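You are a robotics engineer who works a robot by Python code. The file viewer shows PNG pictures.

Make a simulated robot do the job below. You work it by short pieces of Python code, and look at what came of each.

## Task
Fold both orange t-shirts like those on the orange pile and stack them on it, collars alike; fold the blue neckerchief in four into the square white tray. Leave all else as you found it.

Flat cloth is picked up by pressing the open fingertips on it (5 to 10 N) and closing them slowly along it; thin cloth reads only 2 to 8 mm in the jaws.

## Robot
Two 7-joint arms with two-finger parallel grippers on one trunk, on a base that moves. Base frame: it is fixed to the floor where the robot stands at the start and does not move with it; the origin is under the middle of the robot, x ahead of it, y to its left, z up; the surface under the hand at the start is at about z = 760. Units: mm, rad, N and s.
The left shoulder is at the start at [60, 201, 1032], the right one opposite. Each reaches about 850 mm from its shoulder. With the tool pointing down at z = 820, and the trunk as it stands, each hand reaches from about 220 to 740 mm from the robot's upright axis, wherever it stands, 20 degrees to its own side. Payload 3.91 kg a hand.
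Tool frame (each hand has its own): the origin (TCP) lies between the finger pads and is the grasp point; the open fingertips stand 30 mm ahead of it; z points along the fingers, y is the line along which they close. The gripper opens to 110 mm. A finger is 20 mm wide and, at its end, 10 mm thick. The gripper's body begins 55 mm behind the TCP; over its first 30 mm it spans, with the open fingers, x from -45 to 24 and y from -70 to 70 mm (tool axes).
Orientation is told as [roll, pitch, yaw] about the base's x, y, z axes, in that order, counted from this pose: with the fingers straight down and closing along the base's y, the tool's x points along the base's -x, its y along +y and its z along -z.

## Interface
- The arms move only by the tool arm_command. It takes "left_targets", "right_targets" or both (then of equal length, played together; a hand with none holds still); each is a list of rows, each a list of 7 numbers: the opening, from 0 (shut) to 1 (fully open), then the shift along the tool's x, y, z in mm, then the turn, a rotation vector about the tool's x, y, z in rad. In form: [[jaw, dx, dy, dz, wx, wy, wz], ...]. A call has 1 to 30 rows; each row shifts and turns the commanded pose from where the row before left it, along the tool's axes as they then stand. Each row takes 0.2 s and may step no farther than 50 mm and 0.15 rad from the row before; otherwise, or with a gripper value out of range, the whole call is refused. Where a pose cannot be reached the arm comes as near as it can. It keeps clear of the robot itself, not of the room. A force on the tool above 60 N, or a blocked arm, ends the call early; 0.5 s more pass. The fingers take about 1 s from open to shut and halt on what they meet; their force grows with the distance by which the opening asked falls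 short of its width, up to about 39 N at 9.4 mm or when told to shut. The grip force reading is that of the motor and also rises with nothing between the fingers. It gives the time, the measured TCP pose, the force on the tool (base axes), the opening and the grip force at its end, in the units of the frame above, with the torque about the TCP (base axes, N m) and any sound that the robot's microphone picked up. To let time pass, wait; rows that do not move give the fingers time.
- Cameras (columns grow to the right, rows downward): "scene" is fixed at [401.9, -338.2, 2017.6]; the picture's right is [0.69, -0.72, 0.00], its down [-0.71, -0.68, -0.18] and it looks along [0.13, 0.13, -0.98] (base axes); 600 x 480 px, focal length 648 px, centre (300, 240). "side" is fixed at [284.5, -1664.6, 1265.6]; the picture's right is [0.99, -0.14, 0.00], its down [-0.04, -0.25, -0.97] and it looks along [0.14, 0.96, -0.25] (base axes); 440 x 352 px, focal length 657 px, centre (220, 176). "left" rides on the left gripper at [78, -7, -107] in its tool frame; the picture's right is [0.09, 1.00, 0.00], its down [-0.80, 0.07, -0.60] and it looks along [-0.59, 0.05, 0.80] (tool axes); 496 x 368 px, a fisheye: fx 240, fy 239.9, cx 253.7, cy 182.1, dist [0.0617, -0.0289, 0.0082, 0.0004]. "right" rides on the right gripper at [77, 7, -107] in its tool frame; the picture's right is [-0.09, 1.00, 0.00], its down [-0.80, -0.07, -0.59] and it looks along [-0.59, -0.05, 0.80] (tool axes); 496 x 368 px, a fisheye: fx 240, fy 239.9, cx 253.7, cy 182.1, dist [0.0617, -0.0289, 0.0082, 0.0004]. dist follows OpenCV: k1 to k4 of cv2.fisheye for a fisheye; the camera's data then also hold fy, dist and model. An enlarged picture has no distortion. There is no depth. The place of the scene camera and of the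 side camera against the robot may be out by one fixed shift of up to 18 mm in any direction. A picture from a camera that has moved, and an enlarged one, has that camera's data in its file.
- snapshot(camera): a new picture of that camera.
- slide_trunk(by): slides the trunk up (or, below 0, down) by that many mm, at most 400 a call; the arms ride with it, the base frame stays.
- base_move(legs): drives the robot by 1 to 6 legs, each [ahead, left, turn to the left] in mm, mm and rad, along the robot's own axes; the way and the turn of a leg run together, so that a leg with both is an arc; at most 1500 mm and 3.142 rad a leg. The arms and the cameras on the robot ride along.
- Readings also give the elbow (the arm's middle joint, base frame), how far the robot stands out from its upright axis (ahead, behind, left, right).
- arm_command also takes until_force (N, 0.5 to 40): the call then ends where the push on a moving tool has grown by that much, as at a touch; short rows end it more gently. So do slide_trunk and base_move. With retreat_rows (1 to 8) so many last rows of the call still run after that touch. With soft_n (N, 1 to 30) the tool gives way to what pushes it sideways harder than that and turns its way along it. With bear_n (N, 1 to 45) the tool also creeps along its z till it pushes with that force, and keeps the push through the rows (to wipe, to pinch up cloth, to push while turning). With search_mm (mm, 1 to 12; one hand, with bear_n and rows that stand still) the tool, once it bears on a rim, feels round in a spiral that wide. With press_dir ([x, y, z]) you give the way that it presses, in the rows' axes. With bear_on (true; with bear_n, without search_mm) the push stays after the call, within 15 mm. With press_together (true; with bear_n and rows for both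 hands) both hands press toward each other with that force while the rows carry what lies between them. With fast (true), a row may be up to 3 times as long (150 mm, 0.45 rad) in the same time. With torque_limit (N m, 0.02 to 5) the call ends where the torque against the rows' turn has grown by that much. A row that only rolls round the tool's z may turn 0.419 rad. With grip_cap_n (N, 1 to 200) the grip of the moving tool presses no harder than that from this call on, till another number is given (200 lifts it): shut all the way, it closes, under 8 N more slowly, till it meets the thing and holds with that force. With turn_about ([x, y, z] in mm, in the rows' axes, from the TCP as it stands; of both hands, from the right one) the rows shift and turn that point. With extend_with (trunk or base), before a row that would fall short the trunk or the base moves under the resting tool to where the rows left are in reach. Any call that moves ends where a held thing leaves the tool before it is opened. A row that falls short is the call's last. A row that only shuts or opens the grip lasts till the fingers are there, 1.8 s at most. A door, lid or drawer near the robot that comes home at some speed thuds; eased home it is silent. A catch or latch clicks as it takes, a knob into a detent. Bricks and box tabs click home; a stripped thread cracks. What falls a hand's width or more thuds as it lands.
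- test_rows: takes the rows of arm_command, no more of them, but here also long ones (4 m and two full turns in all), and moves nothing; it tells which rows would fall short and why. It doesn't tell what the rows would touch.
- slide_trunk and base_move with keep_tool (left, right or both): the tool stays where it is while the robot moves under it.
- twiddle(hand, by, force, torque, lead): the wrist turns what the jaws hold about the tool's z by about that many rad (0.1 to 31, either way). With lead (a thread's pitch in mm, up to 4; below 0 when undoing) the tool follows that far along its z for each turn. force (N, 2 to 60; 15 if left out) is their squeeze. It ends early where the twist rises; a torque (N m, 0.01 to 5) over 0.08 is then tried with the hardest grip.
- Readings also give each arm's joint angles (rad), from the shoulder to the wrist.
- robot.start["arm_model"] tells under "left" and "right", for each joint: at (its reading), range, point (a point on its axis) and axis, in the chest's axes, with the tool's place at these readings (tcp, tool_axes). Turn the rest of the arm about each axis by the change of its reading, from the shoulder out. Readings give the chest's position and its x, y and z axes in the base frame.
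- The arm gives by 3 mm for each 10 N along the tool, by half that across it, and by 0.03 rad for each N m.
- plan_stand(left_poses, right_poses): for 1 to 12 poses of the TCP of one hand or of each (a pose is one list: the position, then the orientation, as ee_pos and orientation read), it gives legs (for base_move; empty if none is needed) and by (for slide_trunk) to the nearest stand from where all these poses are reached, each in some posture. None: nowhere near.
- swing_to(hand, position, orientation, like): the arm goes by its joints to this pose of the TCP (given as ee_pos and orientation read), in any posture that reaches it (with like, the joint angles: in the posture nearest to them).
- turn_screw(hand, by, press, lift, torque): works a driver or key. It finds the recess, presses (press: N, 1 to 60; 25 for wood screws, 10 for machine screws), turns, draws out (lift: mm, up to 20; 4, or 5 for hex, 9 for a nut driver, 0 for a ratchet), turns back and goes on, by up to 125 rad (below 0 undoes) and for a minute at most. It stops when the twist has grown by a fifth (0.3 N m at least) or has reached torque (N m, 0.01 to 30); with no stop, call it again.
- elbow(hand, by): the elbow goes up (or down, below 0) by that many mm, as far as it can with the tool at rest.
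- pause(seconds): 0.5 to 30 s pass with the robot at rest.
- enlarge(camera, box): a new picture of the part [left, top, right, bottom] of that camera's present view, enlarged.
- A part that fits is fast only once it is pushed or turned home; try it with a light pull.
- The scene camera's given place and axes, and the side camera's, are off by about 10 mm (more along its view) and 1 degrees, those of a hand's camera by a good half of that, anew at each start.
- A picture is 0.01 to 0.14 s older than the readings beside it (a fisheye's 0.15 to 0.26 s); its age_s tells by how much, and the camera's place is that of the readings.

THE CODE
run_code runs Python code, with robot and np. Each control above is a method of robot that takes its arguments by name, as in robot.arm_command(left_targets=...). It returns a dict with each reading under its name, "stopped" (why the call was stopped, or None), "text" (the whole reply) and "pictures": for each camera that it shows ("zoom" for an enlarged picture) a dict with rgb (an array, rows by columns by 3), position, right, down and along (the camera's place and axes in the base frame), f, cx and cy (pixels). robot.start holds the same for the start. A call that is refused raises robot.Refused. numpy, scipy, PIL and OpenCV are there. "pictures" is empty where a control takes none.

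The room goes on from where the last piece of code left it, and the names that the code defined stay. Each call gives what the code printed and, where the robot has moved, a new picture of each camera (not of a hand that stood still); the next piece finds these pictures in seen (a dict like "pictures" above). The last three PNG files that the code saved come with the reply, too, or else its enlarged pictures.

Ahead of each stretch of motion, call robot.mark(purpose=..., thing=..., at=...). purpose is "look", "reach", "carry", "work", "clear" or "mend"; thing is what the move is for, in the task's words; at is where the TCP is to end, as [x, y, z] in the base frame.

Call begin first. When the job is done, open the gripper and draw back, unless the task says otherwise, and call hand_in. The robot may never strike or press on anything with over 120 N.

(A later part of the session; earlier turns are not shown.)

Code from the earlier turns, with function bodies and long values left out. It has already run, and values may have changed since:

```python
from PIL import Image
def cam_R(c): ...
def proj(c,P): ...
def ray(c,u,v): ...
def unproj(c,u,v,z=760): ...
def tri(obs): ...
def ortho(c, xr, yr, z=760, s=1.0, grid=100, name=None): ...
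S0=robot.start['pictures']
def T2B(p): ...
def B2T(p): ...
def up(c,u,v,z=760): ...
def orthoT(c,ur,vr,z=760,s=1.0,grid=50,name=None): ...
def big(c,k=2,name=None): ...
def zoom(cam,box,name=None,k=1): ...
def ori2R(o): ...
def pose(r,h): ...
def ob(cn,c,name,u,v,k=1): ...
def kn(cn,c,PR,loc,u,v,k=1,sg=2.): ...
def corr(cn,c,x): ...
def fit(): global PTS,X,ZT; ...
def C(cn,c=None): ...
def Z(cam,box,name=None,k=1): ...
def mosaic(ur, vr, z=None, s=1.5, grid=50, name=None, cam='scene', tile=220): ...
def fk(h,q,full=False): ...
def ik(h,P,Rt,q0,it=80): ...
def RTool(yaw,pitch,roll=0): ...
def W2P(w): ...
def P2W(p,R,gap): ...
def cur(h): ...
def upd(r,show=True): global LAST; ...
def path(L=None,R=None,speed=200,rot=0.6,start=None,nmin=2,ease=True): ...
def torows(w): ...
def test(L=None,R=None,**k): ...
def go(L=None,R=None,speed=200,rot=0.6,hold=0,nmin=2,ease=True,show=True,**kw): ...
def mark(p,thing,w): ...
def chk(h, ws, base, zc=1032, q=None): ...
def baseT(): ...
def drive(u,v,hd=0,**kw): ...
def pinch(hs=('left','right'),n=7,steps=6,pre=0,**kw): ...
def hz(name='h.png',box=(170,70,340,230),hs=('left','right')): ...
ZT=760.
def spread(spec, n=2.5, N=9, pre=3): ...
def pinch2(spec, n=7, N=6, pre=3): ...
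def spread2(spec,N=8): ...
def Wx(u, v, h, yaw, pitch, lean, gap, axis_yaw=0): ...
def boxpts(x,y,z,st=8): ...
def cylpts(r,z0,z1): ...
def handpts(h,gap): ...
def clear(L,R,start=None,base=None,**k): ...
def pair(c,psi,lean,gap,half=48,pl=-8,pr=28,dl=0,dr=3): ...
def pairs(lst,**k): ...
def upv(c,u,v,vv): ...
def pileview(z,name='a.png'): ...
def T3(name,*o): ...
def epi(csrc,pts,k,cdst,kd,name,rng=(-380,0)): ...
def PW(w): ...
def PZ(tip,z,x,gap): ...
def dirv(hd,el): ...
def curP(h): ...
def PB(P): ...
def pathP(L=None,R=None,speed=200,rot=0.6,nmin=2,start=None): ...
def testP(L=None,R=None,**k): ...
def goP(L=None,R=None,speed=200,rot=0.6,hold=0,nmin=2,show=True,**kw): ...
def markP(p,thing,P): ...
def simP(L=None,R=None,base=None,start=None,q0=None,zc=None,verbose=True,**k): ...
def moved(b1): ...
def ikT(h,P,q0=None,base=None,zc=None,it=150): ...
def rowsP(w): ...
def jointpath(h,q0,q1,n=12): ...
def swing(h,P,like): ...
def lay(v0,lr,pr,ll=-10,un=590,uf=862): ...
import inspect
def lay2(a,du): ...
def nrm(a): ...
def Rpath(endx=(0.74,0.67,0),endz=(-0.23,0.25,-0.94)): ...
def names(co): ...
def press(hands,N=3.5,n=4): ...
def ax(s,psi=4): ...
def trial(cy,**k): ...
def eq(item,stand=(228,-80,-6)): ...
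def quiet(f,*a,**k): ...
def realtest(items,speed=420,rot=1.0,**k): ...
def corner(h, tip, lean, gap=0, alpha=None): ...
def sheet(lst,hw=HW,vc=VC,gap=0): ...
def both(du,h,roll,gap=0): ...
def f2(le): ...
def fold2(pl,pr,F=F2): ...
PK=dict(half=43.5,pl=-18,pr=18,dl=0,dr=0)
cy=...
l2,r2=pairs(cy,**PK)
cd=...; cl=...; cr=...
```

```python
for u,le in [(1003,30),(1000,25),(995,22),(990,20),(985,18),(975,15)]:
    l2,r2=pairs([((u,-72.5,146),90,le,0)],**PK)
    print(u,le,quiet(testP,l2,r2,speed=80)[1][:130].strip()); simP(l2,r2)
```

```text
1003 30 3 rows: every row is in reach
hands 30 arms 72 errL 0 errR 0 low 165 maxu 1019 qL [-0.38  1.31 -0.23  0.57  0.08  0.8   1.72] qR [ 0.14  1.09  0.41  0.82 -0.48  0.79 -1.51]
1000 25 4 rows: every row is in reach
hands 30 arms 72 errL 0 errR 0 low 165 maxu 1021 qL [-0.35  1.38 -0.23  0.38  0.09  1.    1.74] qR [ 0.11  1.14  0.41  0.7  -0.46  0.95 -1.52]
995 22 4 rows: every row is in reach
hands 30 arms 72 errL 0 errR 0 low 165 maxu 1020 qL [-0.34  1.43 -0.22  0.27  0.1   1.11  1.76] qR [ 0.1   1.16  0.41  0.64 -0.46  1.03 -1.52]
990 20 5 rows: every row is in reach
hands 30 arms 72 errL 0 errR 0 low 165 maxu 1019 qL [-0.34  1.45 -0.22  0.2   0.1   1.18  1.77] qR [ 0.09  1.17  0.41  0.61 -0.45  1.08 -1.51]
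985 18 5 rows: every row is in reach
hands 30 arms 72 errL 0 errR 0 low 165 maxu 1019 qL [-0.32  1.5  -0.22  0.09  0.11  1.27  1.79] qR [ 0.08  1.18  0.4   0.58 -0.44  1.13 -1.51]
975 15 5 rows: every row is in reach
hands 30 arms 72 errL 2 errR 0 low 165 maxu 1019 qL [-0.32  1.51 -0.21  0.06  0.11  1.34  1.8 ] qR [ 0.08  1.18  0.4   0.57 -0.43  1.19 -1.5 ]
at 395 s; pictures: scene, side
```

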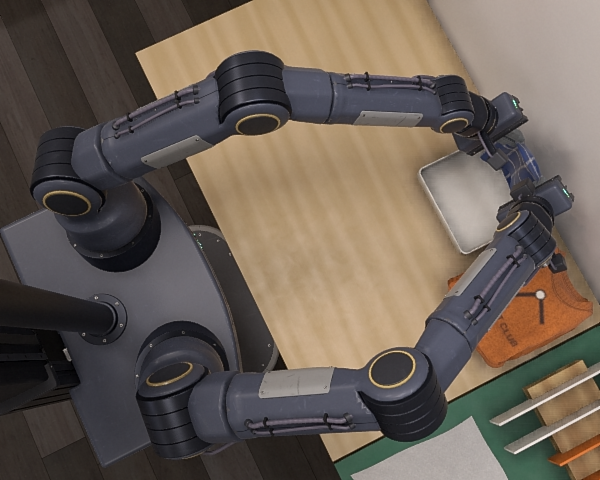

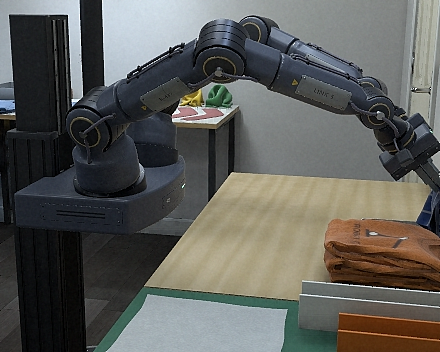

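```python
cd=Z('side',[315,205,400,275],'c.png',2.2)
cs=Z('scene',[440,250,520,330],'a.png',1.6)
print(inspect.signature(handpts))
for px,py in [(200,150),(330,160),(450,165)]:
    for v in (-205,-225):
        print(px,py,v,upv(cd,px/2.2,py/2.2,v))
```

```text
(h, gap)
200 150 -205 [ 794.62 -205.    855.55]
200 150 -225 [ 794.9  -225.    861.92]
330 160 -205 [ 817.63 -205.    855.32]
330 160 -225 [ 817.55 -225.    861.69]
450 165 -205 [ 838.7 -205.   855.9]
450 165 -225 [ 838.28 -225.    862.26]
at 395 s; pictures: c.png, a.png
```

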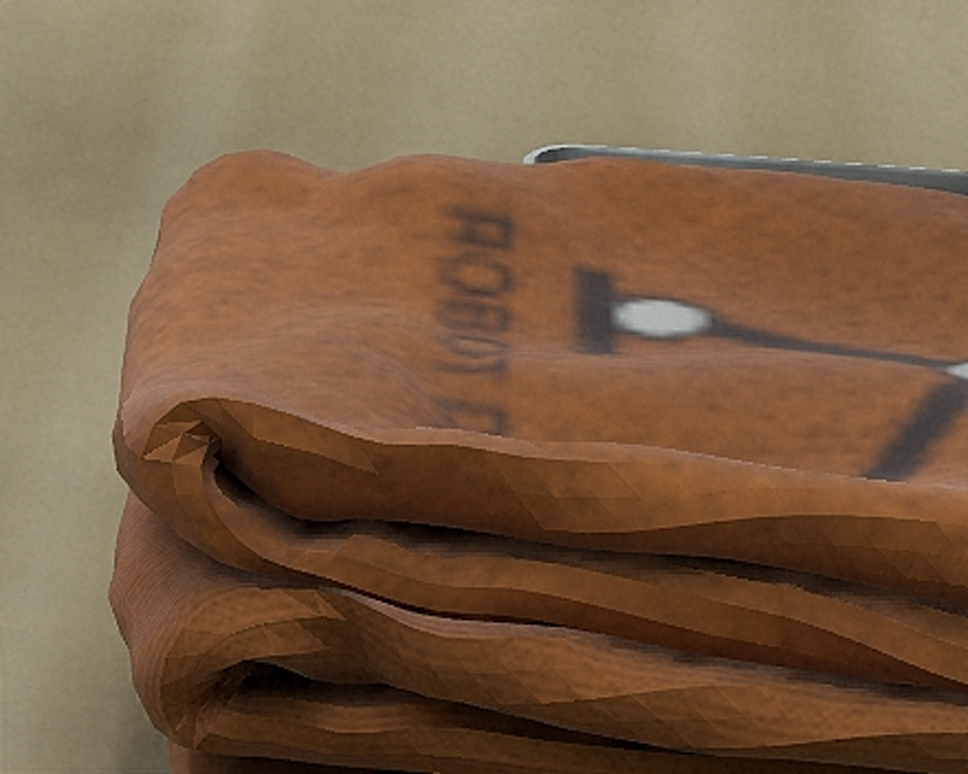

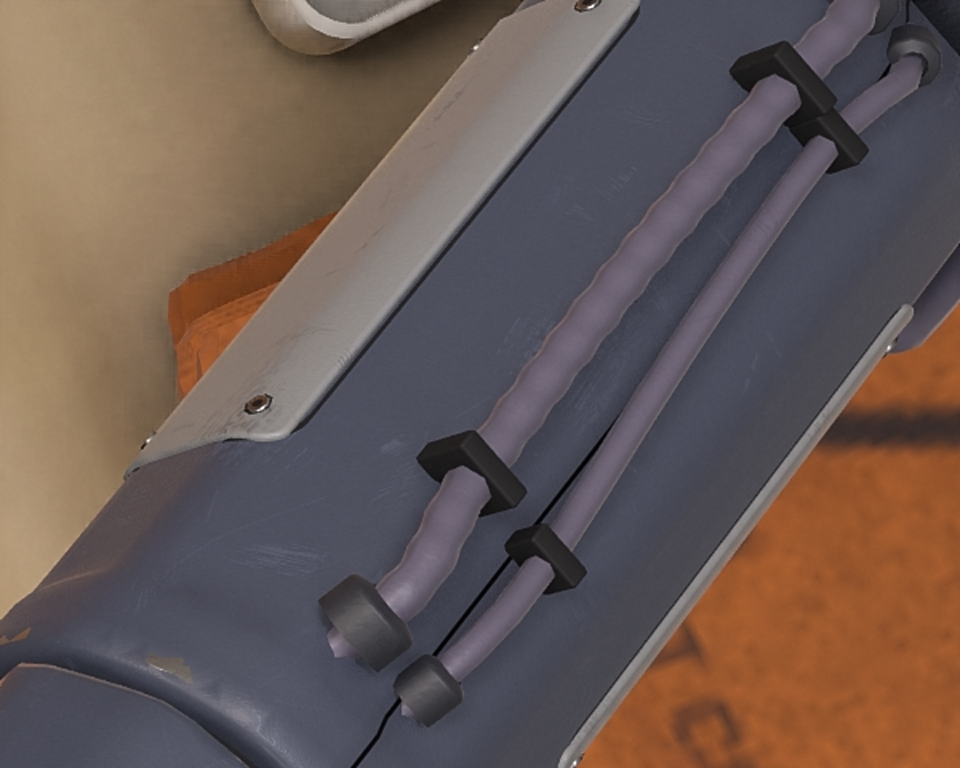

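```python
HP=np.array(handpts('right',14)); print(HP.shape,HP.min(0),HP.max(0))
def overpile(w):
    tip,Rm_,_=PW(w); pts=(tip-30*Rm_[:,2])+HP@Rm_.T
    m=(pts[:,1]<-190)&(pts[:,0]>778)
    return round(float(pts[m,2].min())) if m.any() else None
for h_,le,pr in [(27,38,18),(30,32,8),(32,33,10),(55,30,12),(80,26,16)]:
    print(h_,le,pr,overpile(pair((902,-70,h_),90,le,0,half=43.5,pl=pr-36,pr=pr,dl=0,dr=0)[1]))
l2,r2=pairs([((997,-71,144),90,22,0)],**PK)
if testP(l2,r2,speed=80):
    mark('carry','blue neckerchief',l2[-1])
    goP(l2,r2,speed=80,rot=0.45)
    cr=Z('right',[200,20,400,220],'a.png',2)
    cl=Z('left',[190,0,400,210],'b.png',2)
```

```text
(2084, 3) [ -48.  -55. -250.] [104.  55.  30.]
27 38 18 84
30 32 8 114
32 33 10 111
55 30 12 134
80 26 16 155
4 rows: every row is in reach
t 396.9 stopped None base [234.0, -58.3, -0.33] chest z 1032.6
  left [997.2 -27.1 143.2  83.2 -16.6 -22.8] gap 3.1 F [ 0.2 -0.3 -0.1] grip 6.3 q [-0.34  1.39 -0.22  0.33  0.1   1.08  1.75]
  right [ 997.5 -114.5  143.7   97.1   16.5  -23.1] gap 2.4 F [0.5 0.1 0.8] grip 37.7 q [ 0.08  1.16  0.4   0.65 -0.46  1.02 -1.51]
   ["left joints allow a turn about the tool's z of: [4.887, -1.222]", "right joints allow a turn about the tool's z of: [4.887, -1.571]"]
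at 397 s; pictures: scene, right, left, side, a.png, b.png
```

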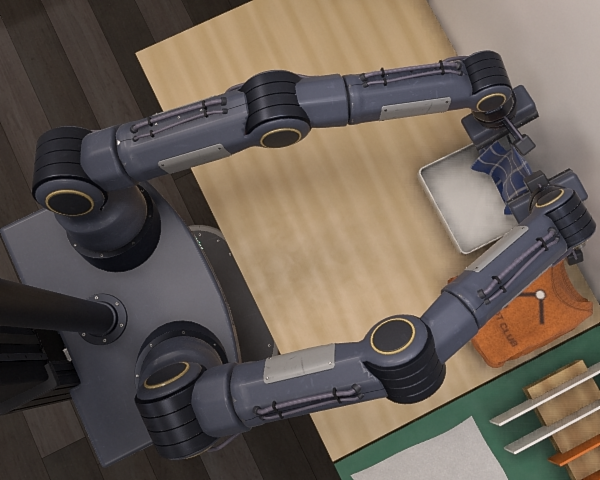

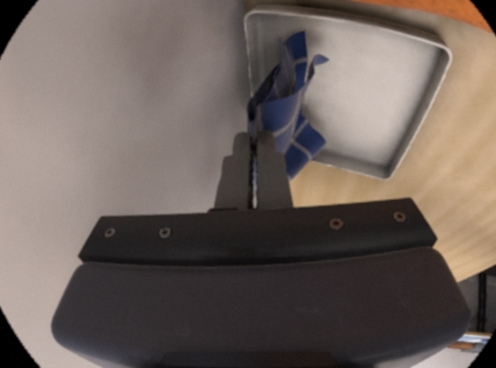

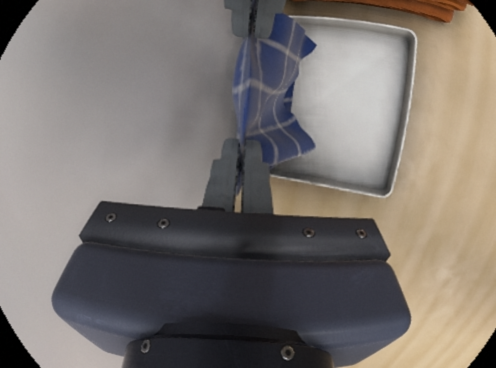

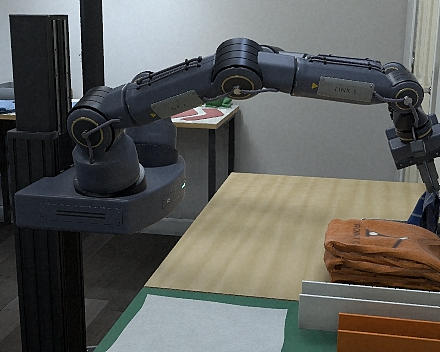

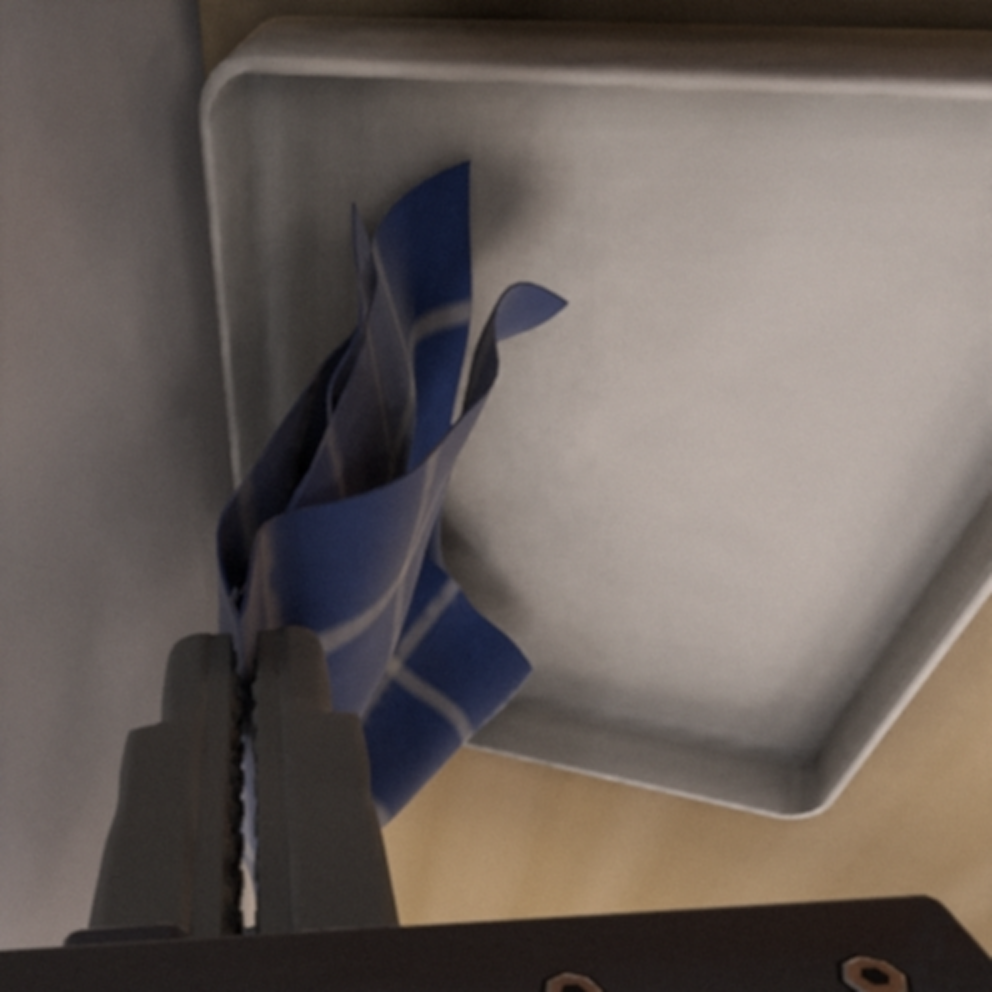

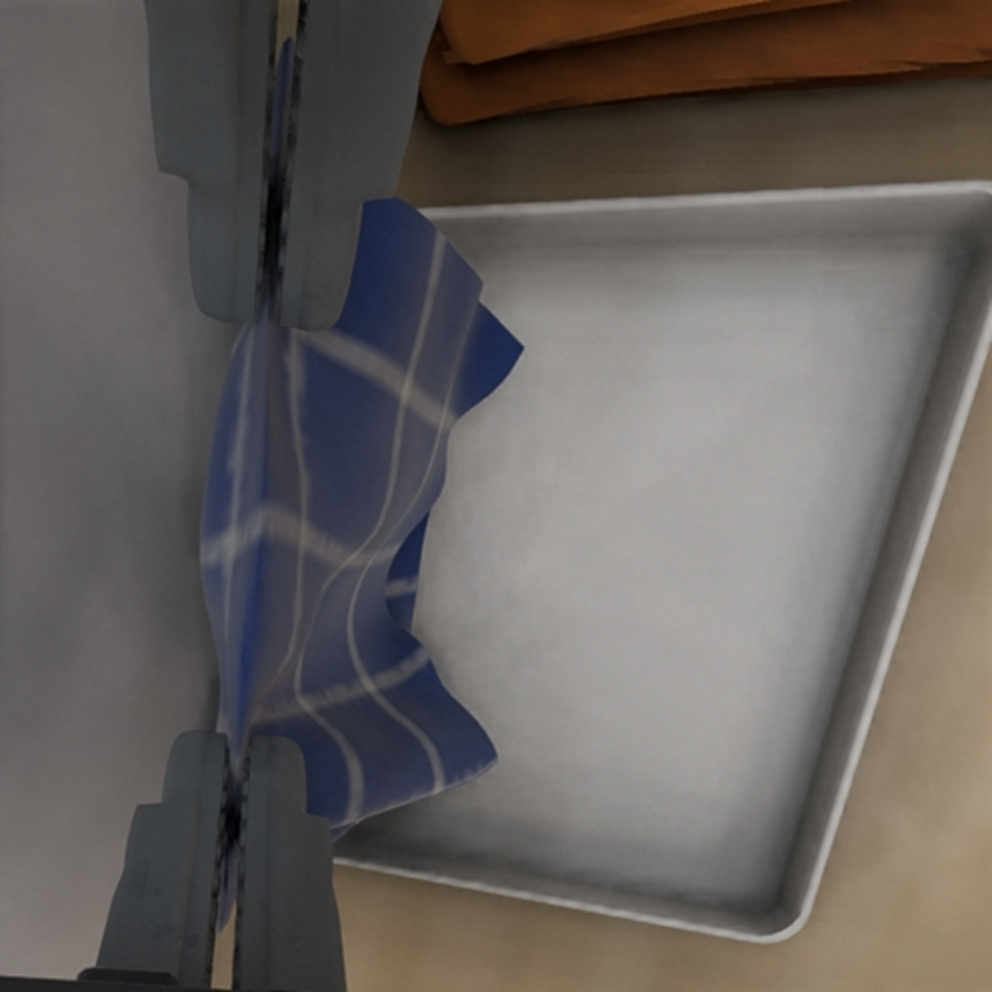

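```python
T3('L4 corner R',(cr,568,302,2),(cl,524,348,2))
T3('L4 corner L',(cr,531,668,2),(cl,497,762,2))
T3('L4 end line',(cr,457,585,2),(cl,430,656,2))
cs=Z('scene',[455,130,555,230],'a.png',1.6)
for n,p in [('L3 corner',(470,160)),('L2 corner',(354,202))]:
    for hh in (5,15,25,35): print(n,hh,up(cr,p[0]/2,p[1]/2,ZT+hh))
print('shadow',up(cr,500/2,200/2,ZT+3))
```

```text
L4 corner R [ 966.5 -128.8   37.2] [0.2 0.2]
L4 corner L [956.5 -18.1  28. ] [0.2 0.2]
L4 end line [981.4 -48.   32.1] [0.3 0.3]
L3 corner 5 [ 995.23 -141.38  765.  ]
L3 corner 15 [ 993.41 -144.92  775.  ]
L3 corner 25 [ 991.59 -148.45  785.  ]
L3 corner 35 [ 989.77 -151.99  795.  ]
L2 corner 5 [1021.57 -131.69  765.  ]
L2 corner 15 [1018.65 -135.64  775.  ]
L2 corner 25 [1015.72 -139.58  785.  ]
L2 corner 35 [1012.79 -143.52  795.  ]
shadow [ 987.89 -133.24  763.  ]
at 397 s; pictures: a.png
```

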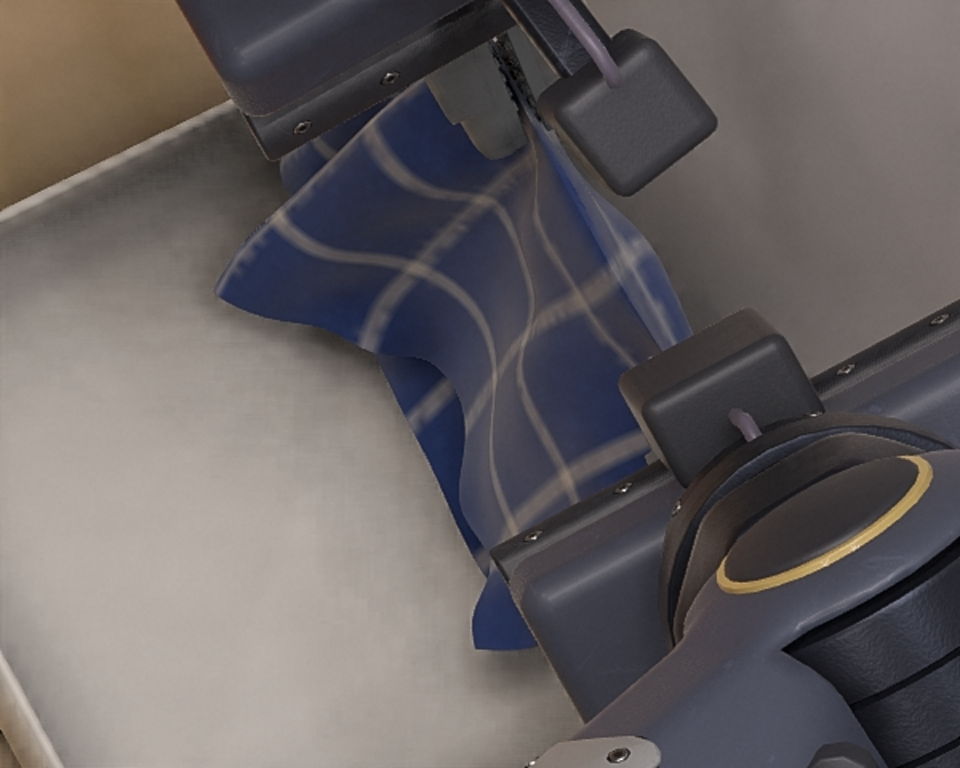

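```python
print(cur('left'),cur('right'),baseT(),PK)
```

```text
[997.24 -27.14 143.2   83.22 -16.62 -22.8    0.  ] [ 997.47 -114.47  143.74   97.09   16.5   -23.09    0.  ] [240.19  21.51   0.2 ] {'half': 43.5, 'pl': -18, 'pr': 18, 'dl': 0, 'dr': 0}
at 397 s; pictures: none, as the robot has not moved
```

```python
cs=corr('side',S0['side'],X); cc=corr('scene',S0['scene'],X)
P=T2B(np.array([[860,18,795],[1043,18,795],[1043,-163,795],[860,-163,795],[997,-71,904]]))
print(proj(cs,P).round(),proj(cc,P).round())
a=robot.snapshot(camera='left')['pictures']['left']; b=robot.snapshot(camera='right')['pictures']['right']
Image.fromarray(np.hstack([a['rgb'],b['rgb']])).resize((1600,594),Image.BICUBIC).save('h.png')
s=robot.snapshot(camera='scene')['pictures']['scene']; Image.fromarray(s['rgb']).resize((1000,800),Image.BICUBIC).save('s.png')
q=proj(cs,P); x0,y0=q.min(0)-30; x1,y1=q.max(0)+30
cz=Z('side',[max(x0,0),max(y0,0),min(x1,440),min(y1,352)],'z.png',2)
```

```text
[[362. 216.]
 [445. 222.]
 [457. 250.]
 [363. 243.]
 [432. 184.]] [[420. 171.]
 [502. 130.]
 [548. 211.]
 [465. 253.]
 [524. 164.]]
at 397 s; pictures: h.png, s.png, z.png
```

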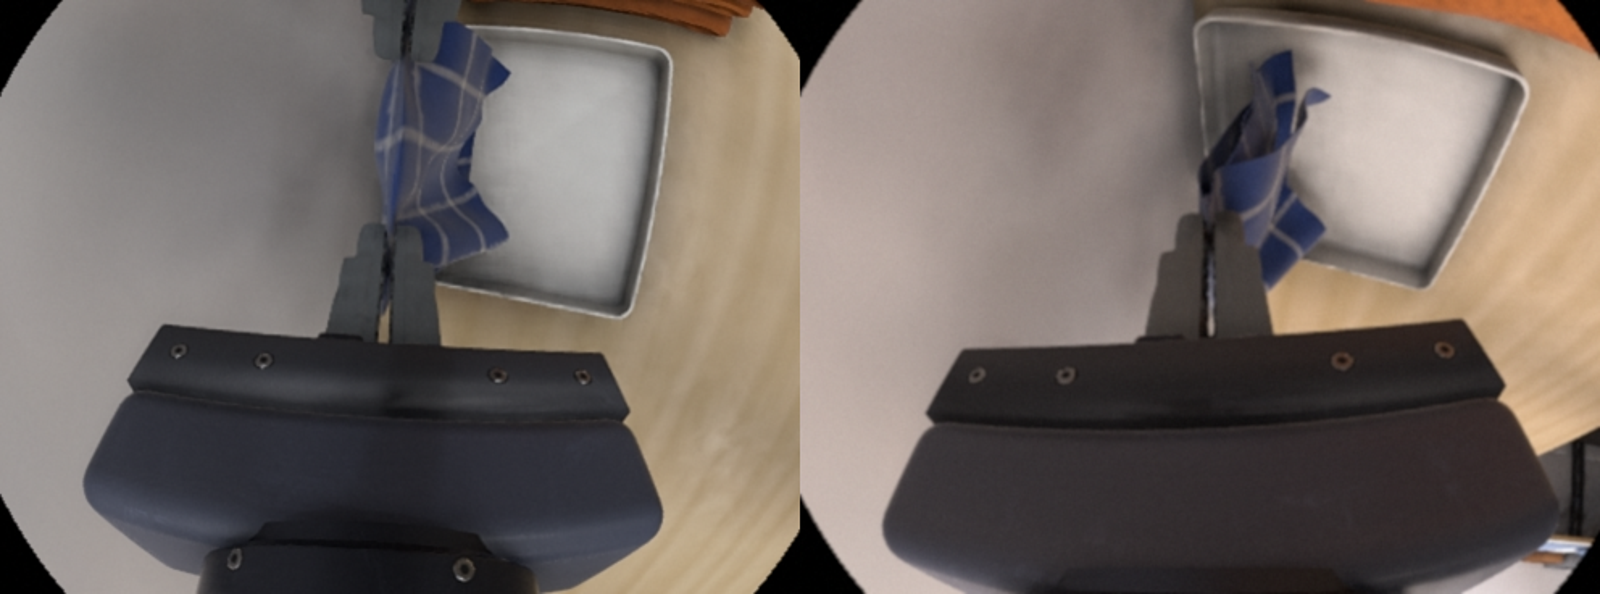

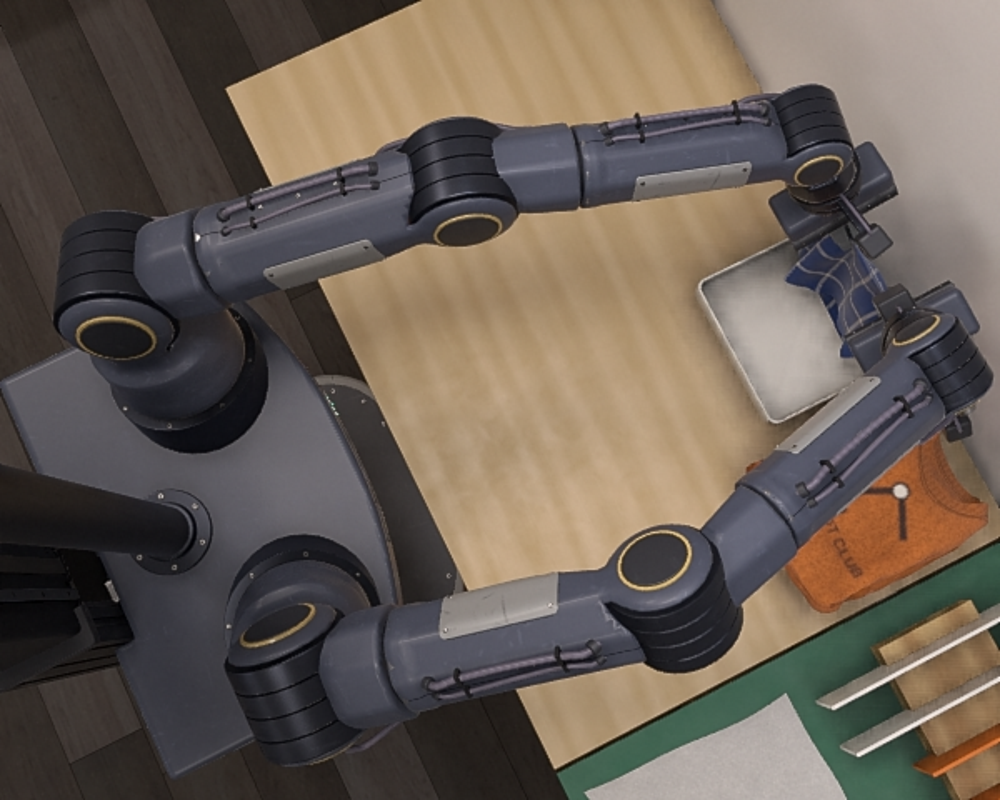

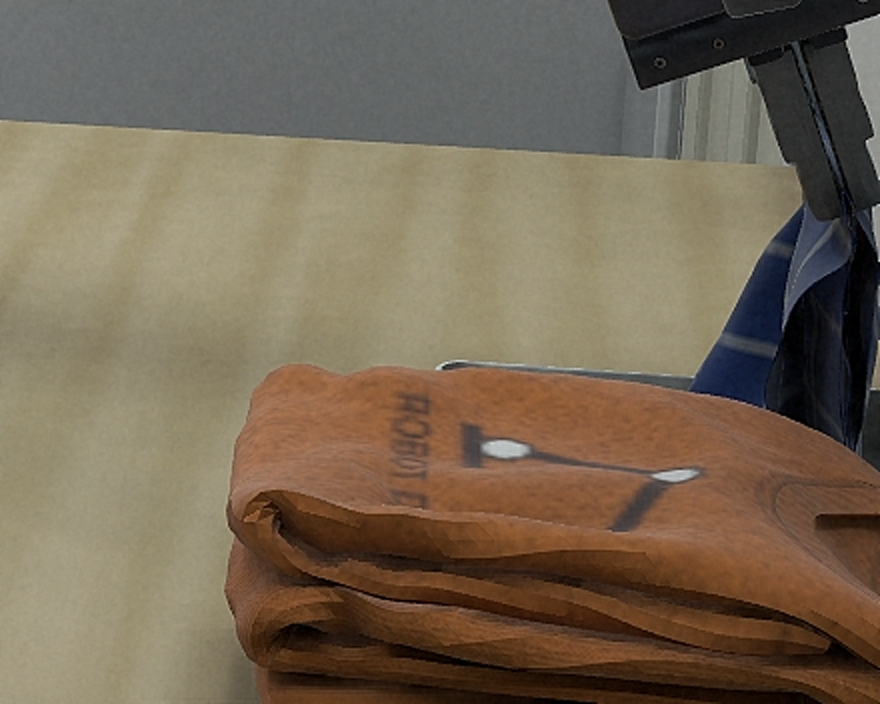

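```python
L,R=pairs([((996,-71,131),90,24,0),((980,-71,122),90,27,0),((958,-71,113),90,30,0)],**PK)
print([overpile(w) for w in R]); simP(L,R); ok=testP(L,R,speed=80)
if ok:
    markP('carry','blue neckerchief',L[-1])
    r=goP(L,R,speed=80)
    a=robot.snapshot(camera='left')['pictures']['left']; b=robot.snapshot(camera='right')['pictures']['right']
    Image.fromarray(np.hstack([zoom('left',(190,0,430,200))['rgb'],zoom('right',(190,0,430,200))['rgb']])).save('h.png')
    cz=Z('scene',[410,110,570,260],'z.png',1.6)
```

```text
[204, 192, 180]
hands 29 arms 72 errL 0 errR 0 low 145 maxu 1023 qL [-0.42  1.18 -0.24  0.95  0.09  0.55  1.71] qR [ 0.19  1.    0.37  1.14 -0.51  0.59 -1.44]
5 rows: every row is in reach
t 398.5 stopped None base [234.0, -58.3, -0.33] chest z 1032.6
  left [956.8 -27.3 112.7  80.9 -15.5 -31. ] gap 3.1 F [ 0.2 -0.3  0. ] grip 6.5 q [-0.42  1.16 -0.24  0.99  0.09  0.54  1.71]
  right [ 957.3 -114.2  112.7   99.2   15.7  -31.4] gap 2.4 F [ 0.8 -0.4  0.5] grip 38.1 q [ 0.18  0.98  0.36  1.16 -0.51  0.57 -1.42]
   ["left joints allow a turn about the tool's z of: [5.236, -1.571]", "right joints allow a turn about the tool's z of: [5.236, -1.745]"]
at 399 s; pictures: scene, right, left, side, h.png, z.png
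```

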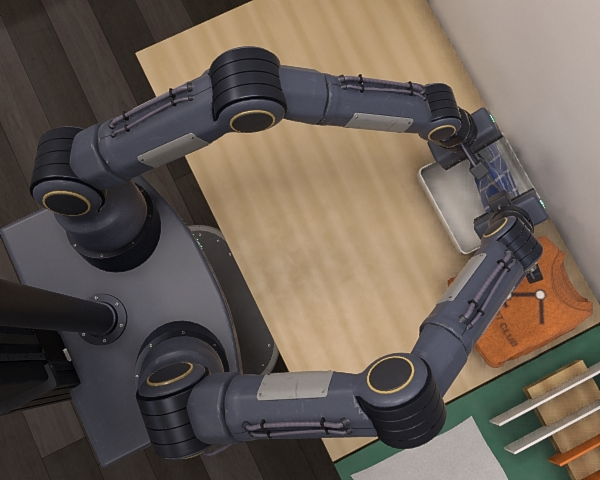

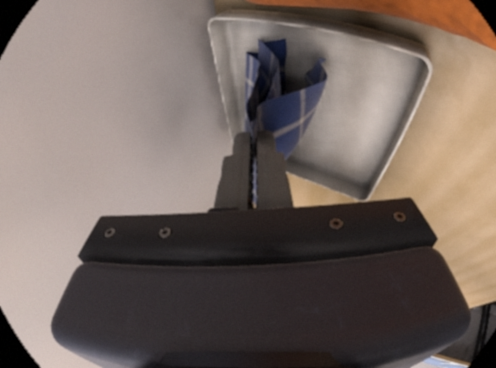

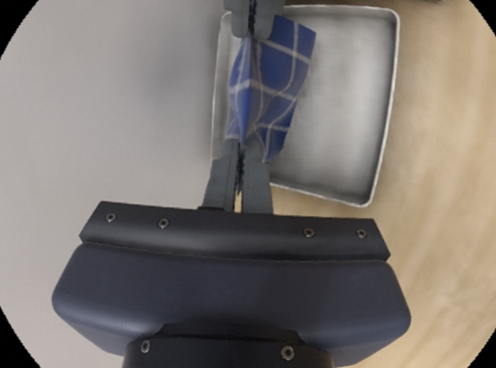

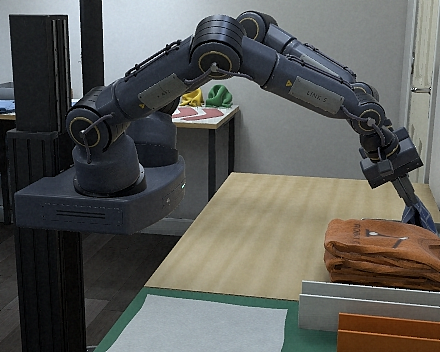

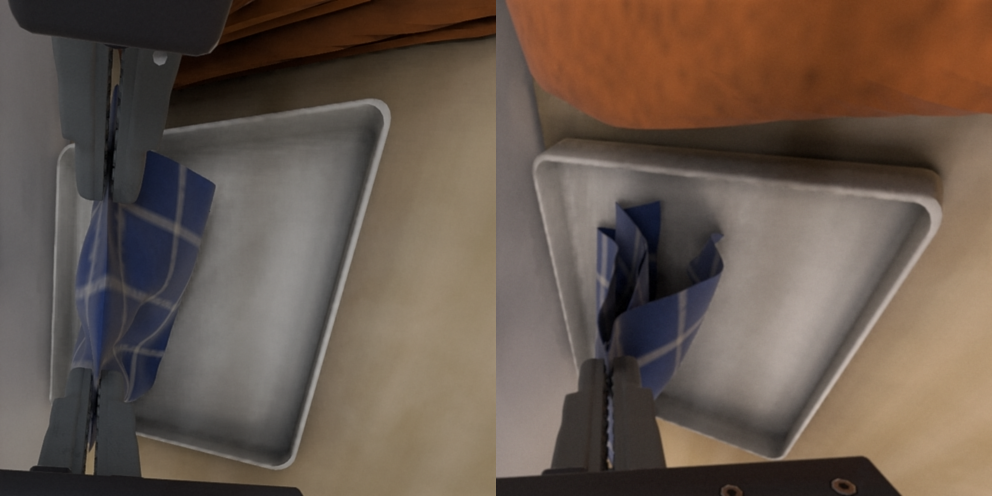

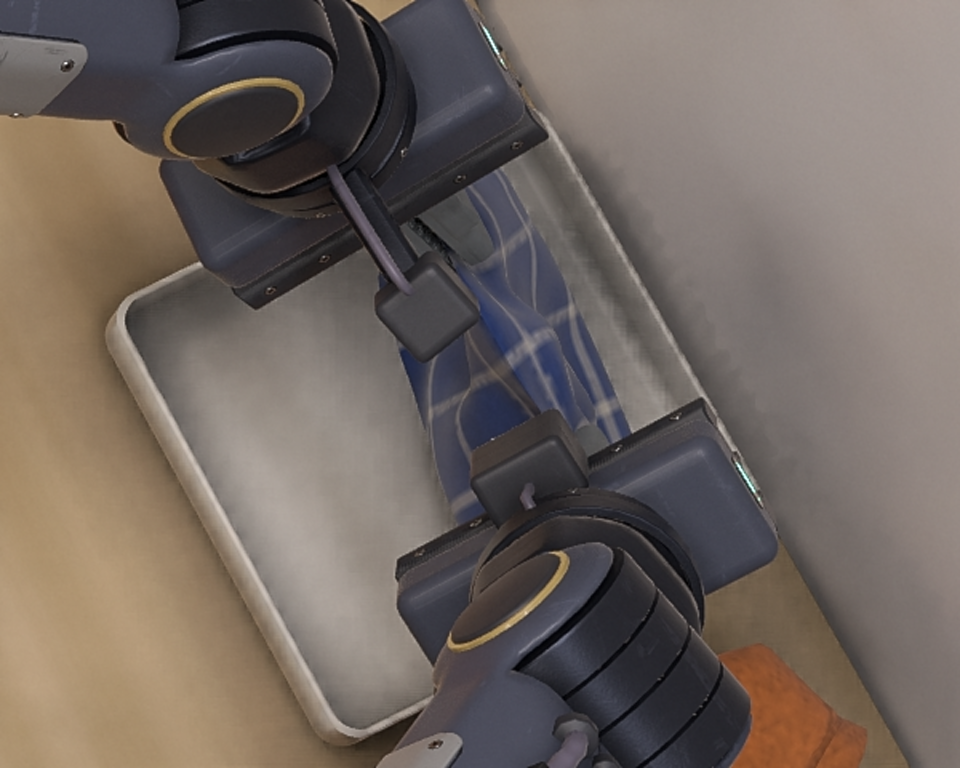

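```python
cl=Z('left',(220,0,340,170),'l.png',2); cr=Z('right',(230,20,350,170),'r.png',2)
```

```text
at 399 s; pictures: l.png, r.png
```

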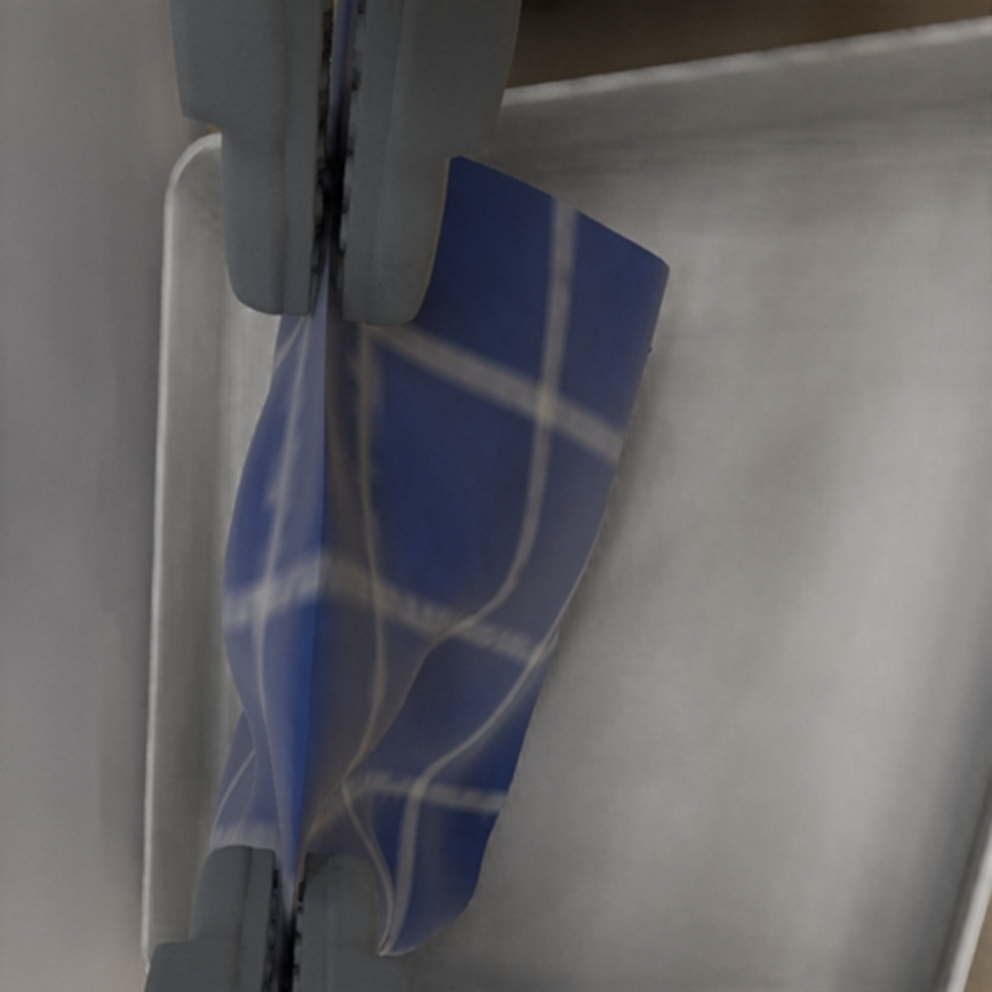

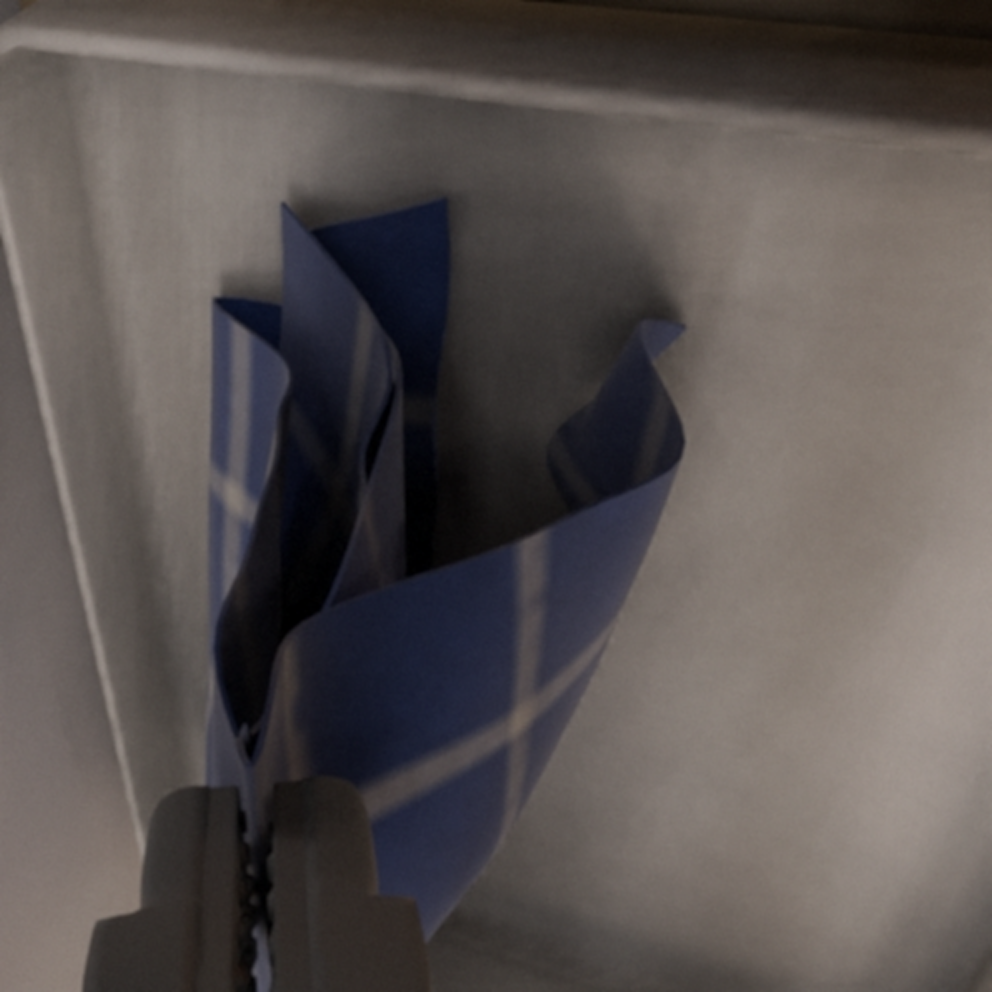

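```python
for nm,p in (('c4',(686,326)),('c3',(445,199)),('c2',(283,203)),('c1',(215,298))): print(nm,up(cr,p[0]/2,p[1]/2,765).round())
T3('bulge',(cl,668,265,2),(cr,684,445,2))
L,R=pairs([((935,-71,107),90,32,0),((905,-71,96),90,34,0)],**PK)
print([overpile(w) for w in R]); simP(L,R); ok=testP(L,R,speed=90)
if ok:
    markP('carry','blue neckerchief',L[-1])
    r=goP(L,R,speed=90)
    cl=Z('left',(170,0,340,190),'l.png',2); cr=Z('right',(190,10,360,190),'r.png',2)
    cz=Z('scene',[410,110,570,260],'z.png',1.6)
```

```text
c4 [ 943. -128.  765.]
c3 [ 982. -141.  765.]
c2 [1010. -137.  765.]
c1 [1024. -121.  765.]
bulge [ 933.  -130.6   40. ] [0.2 0.2]
[171, 158]
hands 30 arms 72 errL 0 errR 0 low 122 maxu 970 qL [-0.49  1.07 -0.26  1.32  0.08  0.25  1.72] qR [ 0.19  0.87  0.28  1.48 -0.56  0.29 -1.34]
5 rows: every row is in reach
t 401.0 stopped None base [234.0, -58.3, -0.33] chest z 1032.7
  left [905.9 -27.4  96.1  79.4 -14.6 -35.7] gap 3.1 F [ 0.1 -0.5 -0.1] grip 7.4 q [-0.49  1.05 -0.26  1.34  0.09  0.23  1.71]
  right [ 905.  -115.3   96.5  100.4   14.8  -34.9] gap 2.4 F [0.4 0.1 0.4] grip 38.1 q [ 0.18  0.86  0.28  1.48 -0.56  0.3  -1.34]
   ["left joints allow a turn about the tool's z of: [5.585, -2.094]", "right joints allow a turn about the tool's z of: [5.585, -2.094]"]
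at 401 s; pictures: scene, right, left, side, l.png, r.png, z.png
```

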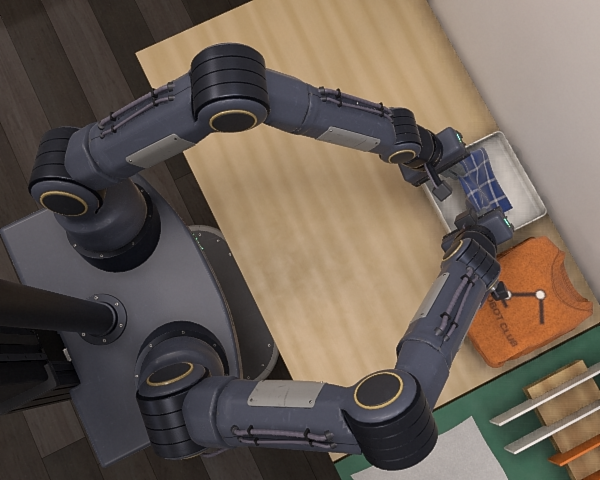

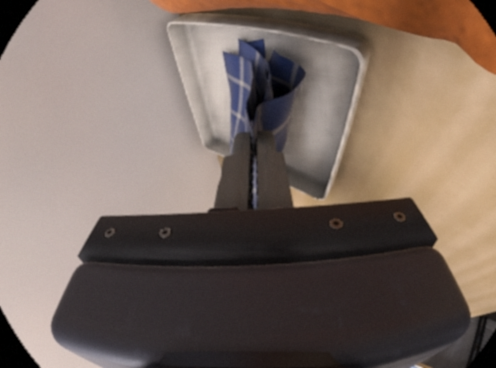

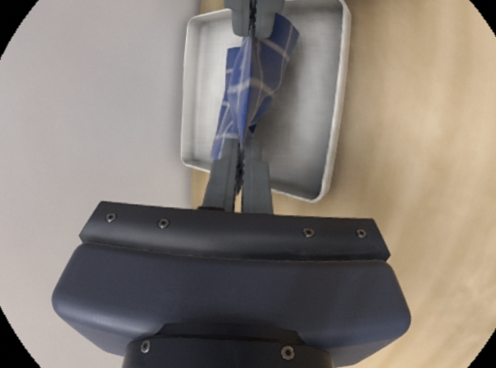

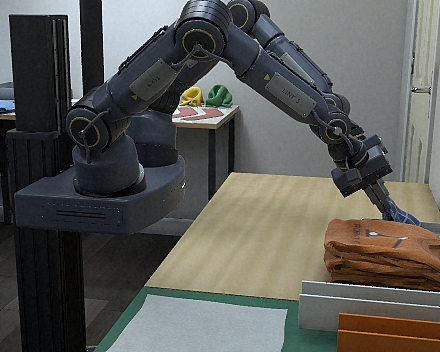

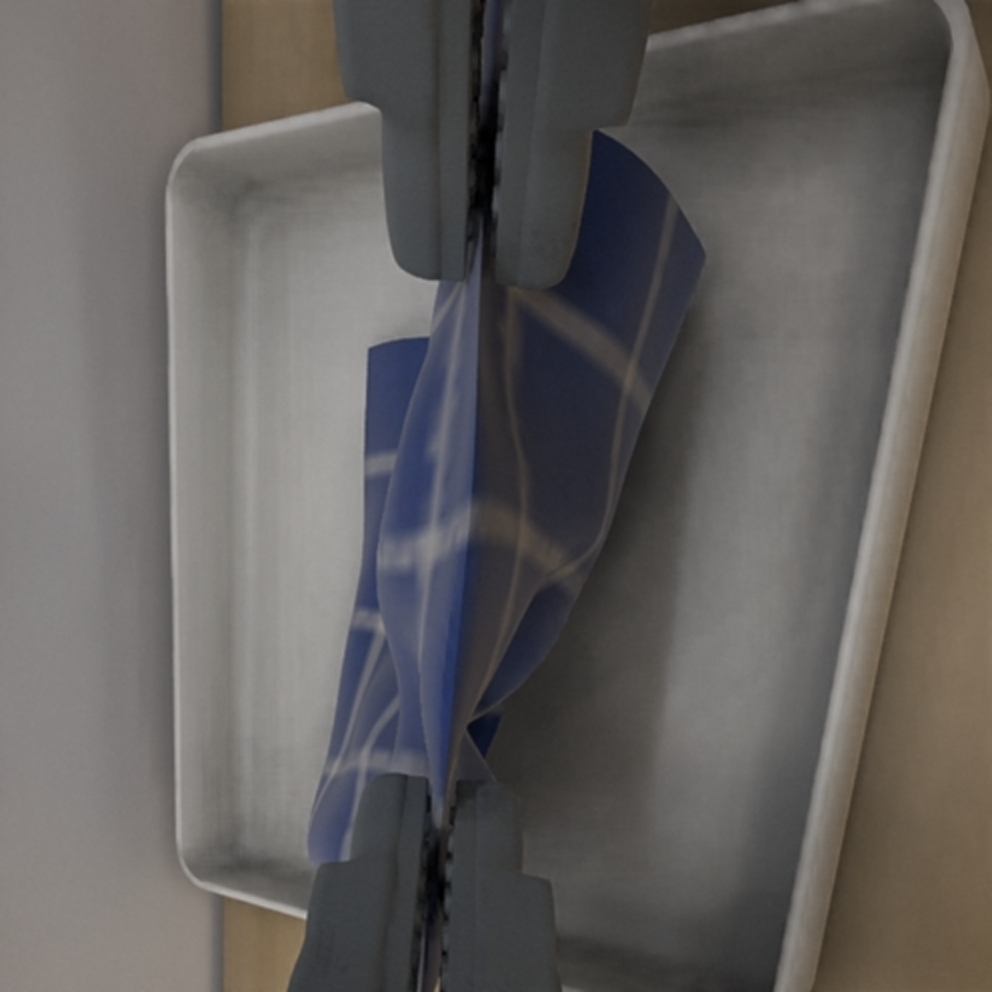

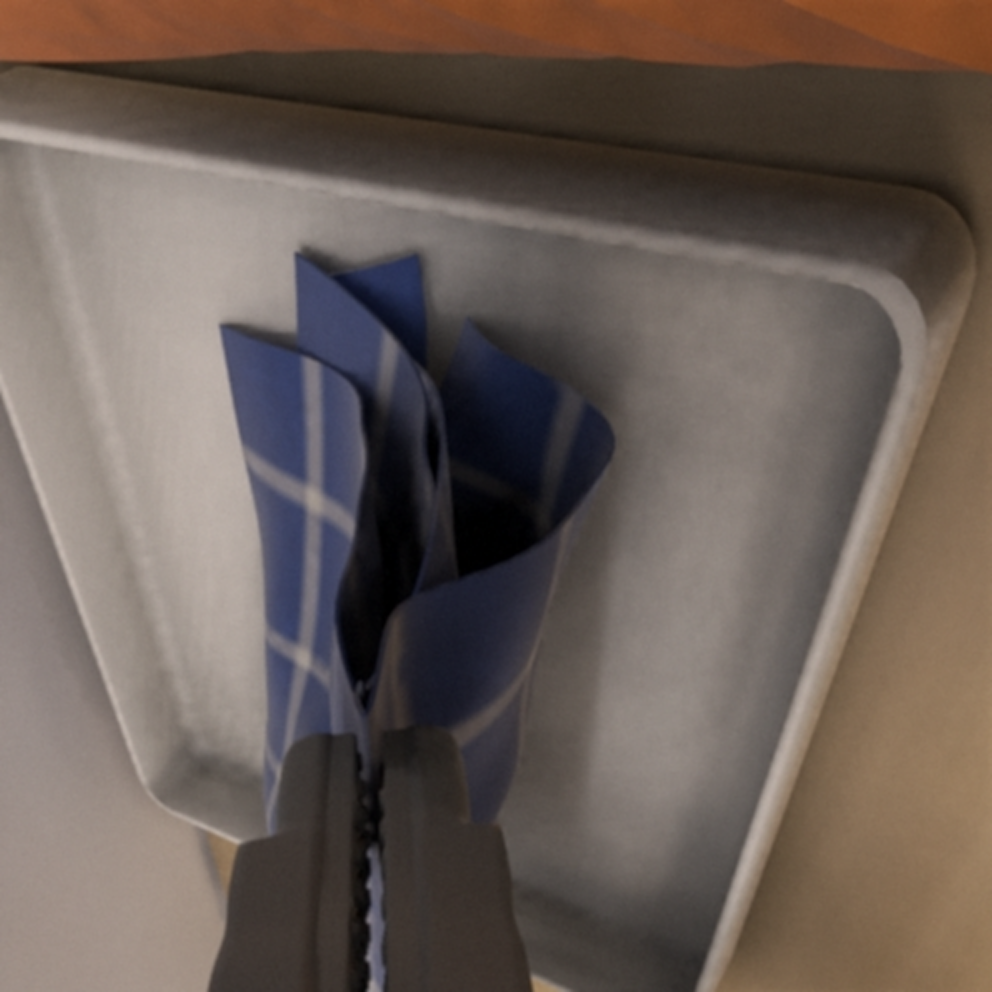

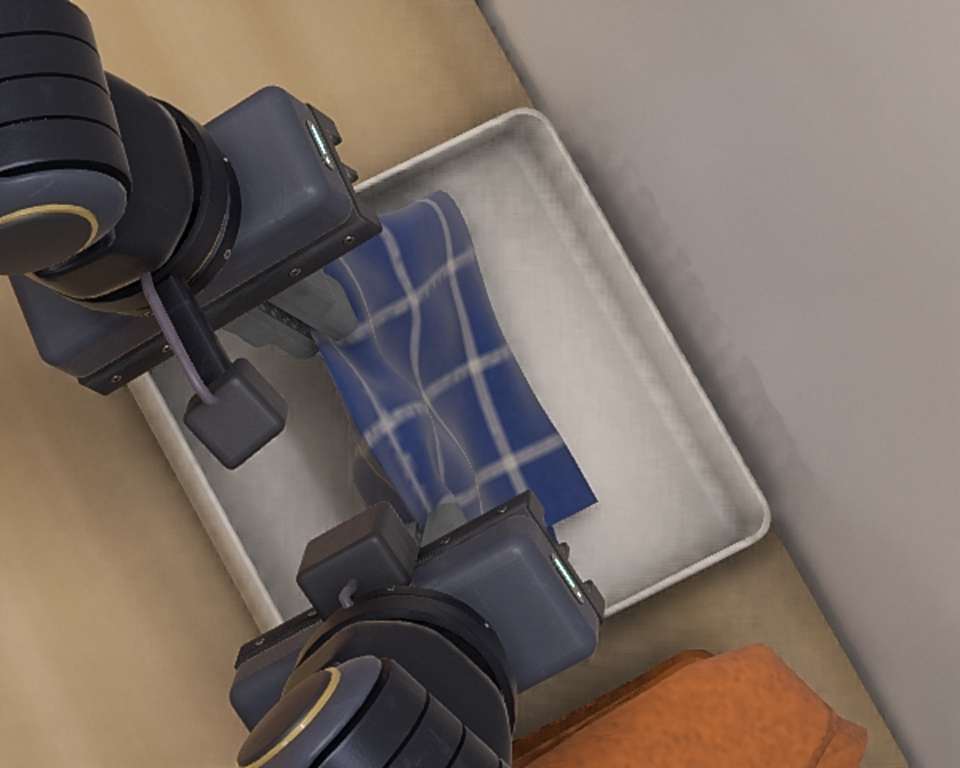

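```python
for nm,p in (('c4',(469,320)),('c3',(416,255)),('c2',(296,253)),('c1',(221,325))): print(nm,up(cr,p[0]/2,p[1]/2,765).round())
cl2=Z('left',(215,100,285,175),'l.png',2); cz2=Z('scene',[455,130,520,195],'z.png',1.6)
print(up(cl2,0,0,765).round())
```

```text
c4 [ 940. -136.  765.]
c3 [ 951. -145.  765.]
c2 [ 978. -142.  765.]
c1 [1000. -125.  765.]
[1019.  -61.  765.]
at 401 s; pictures: l.png, z.png
```

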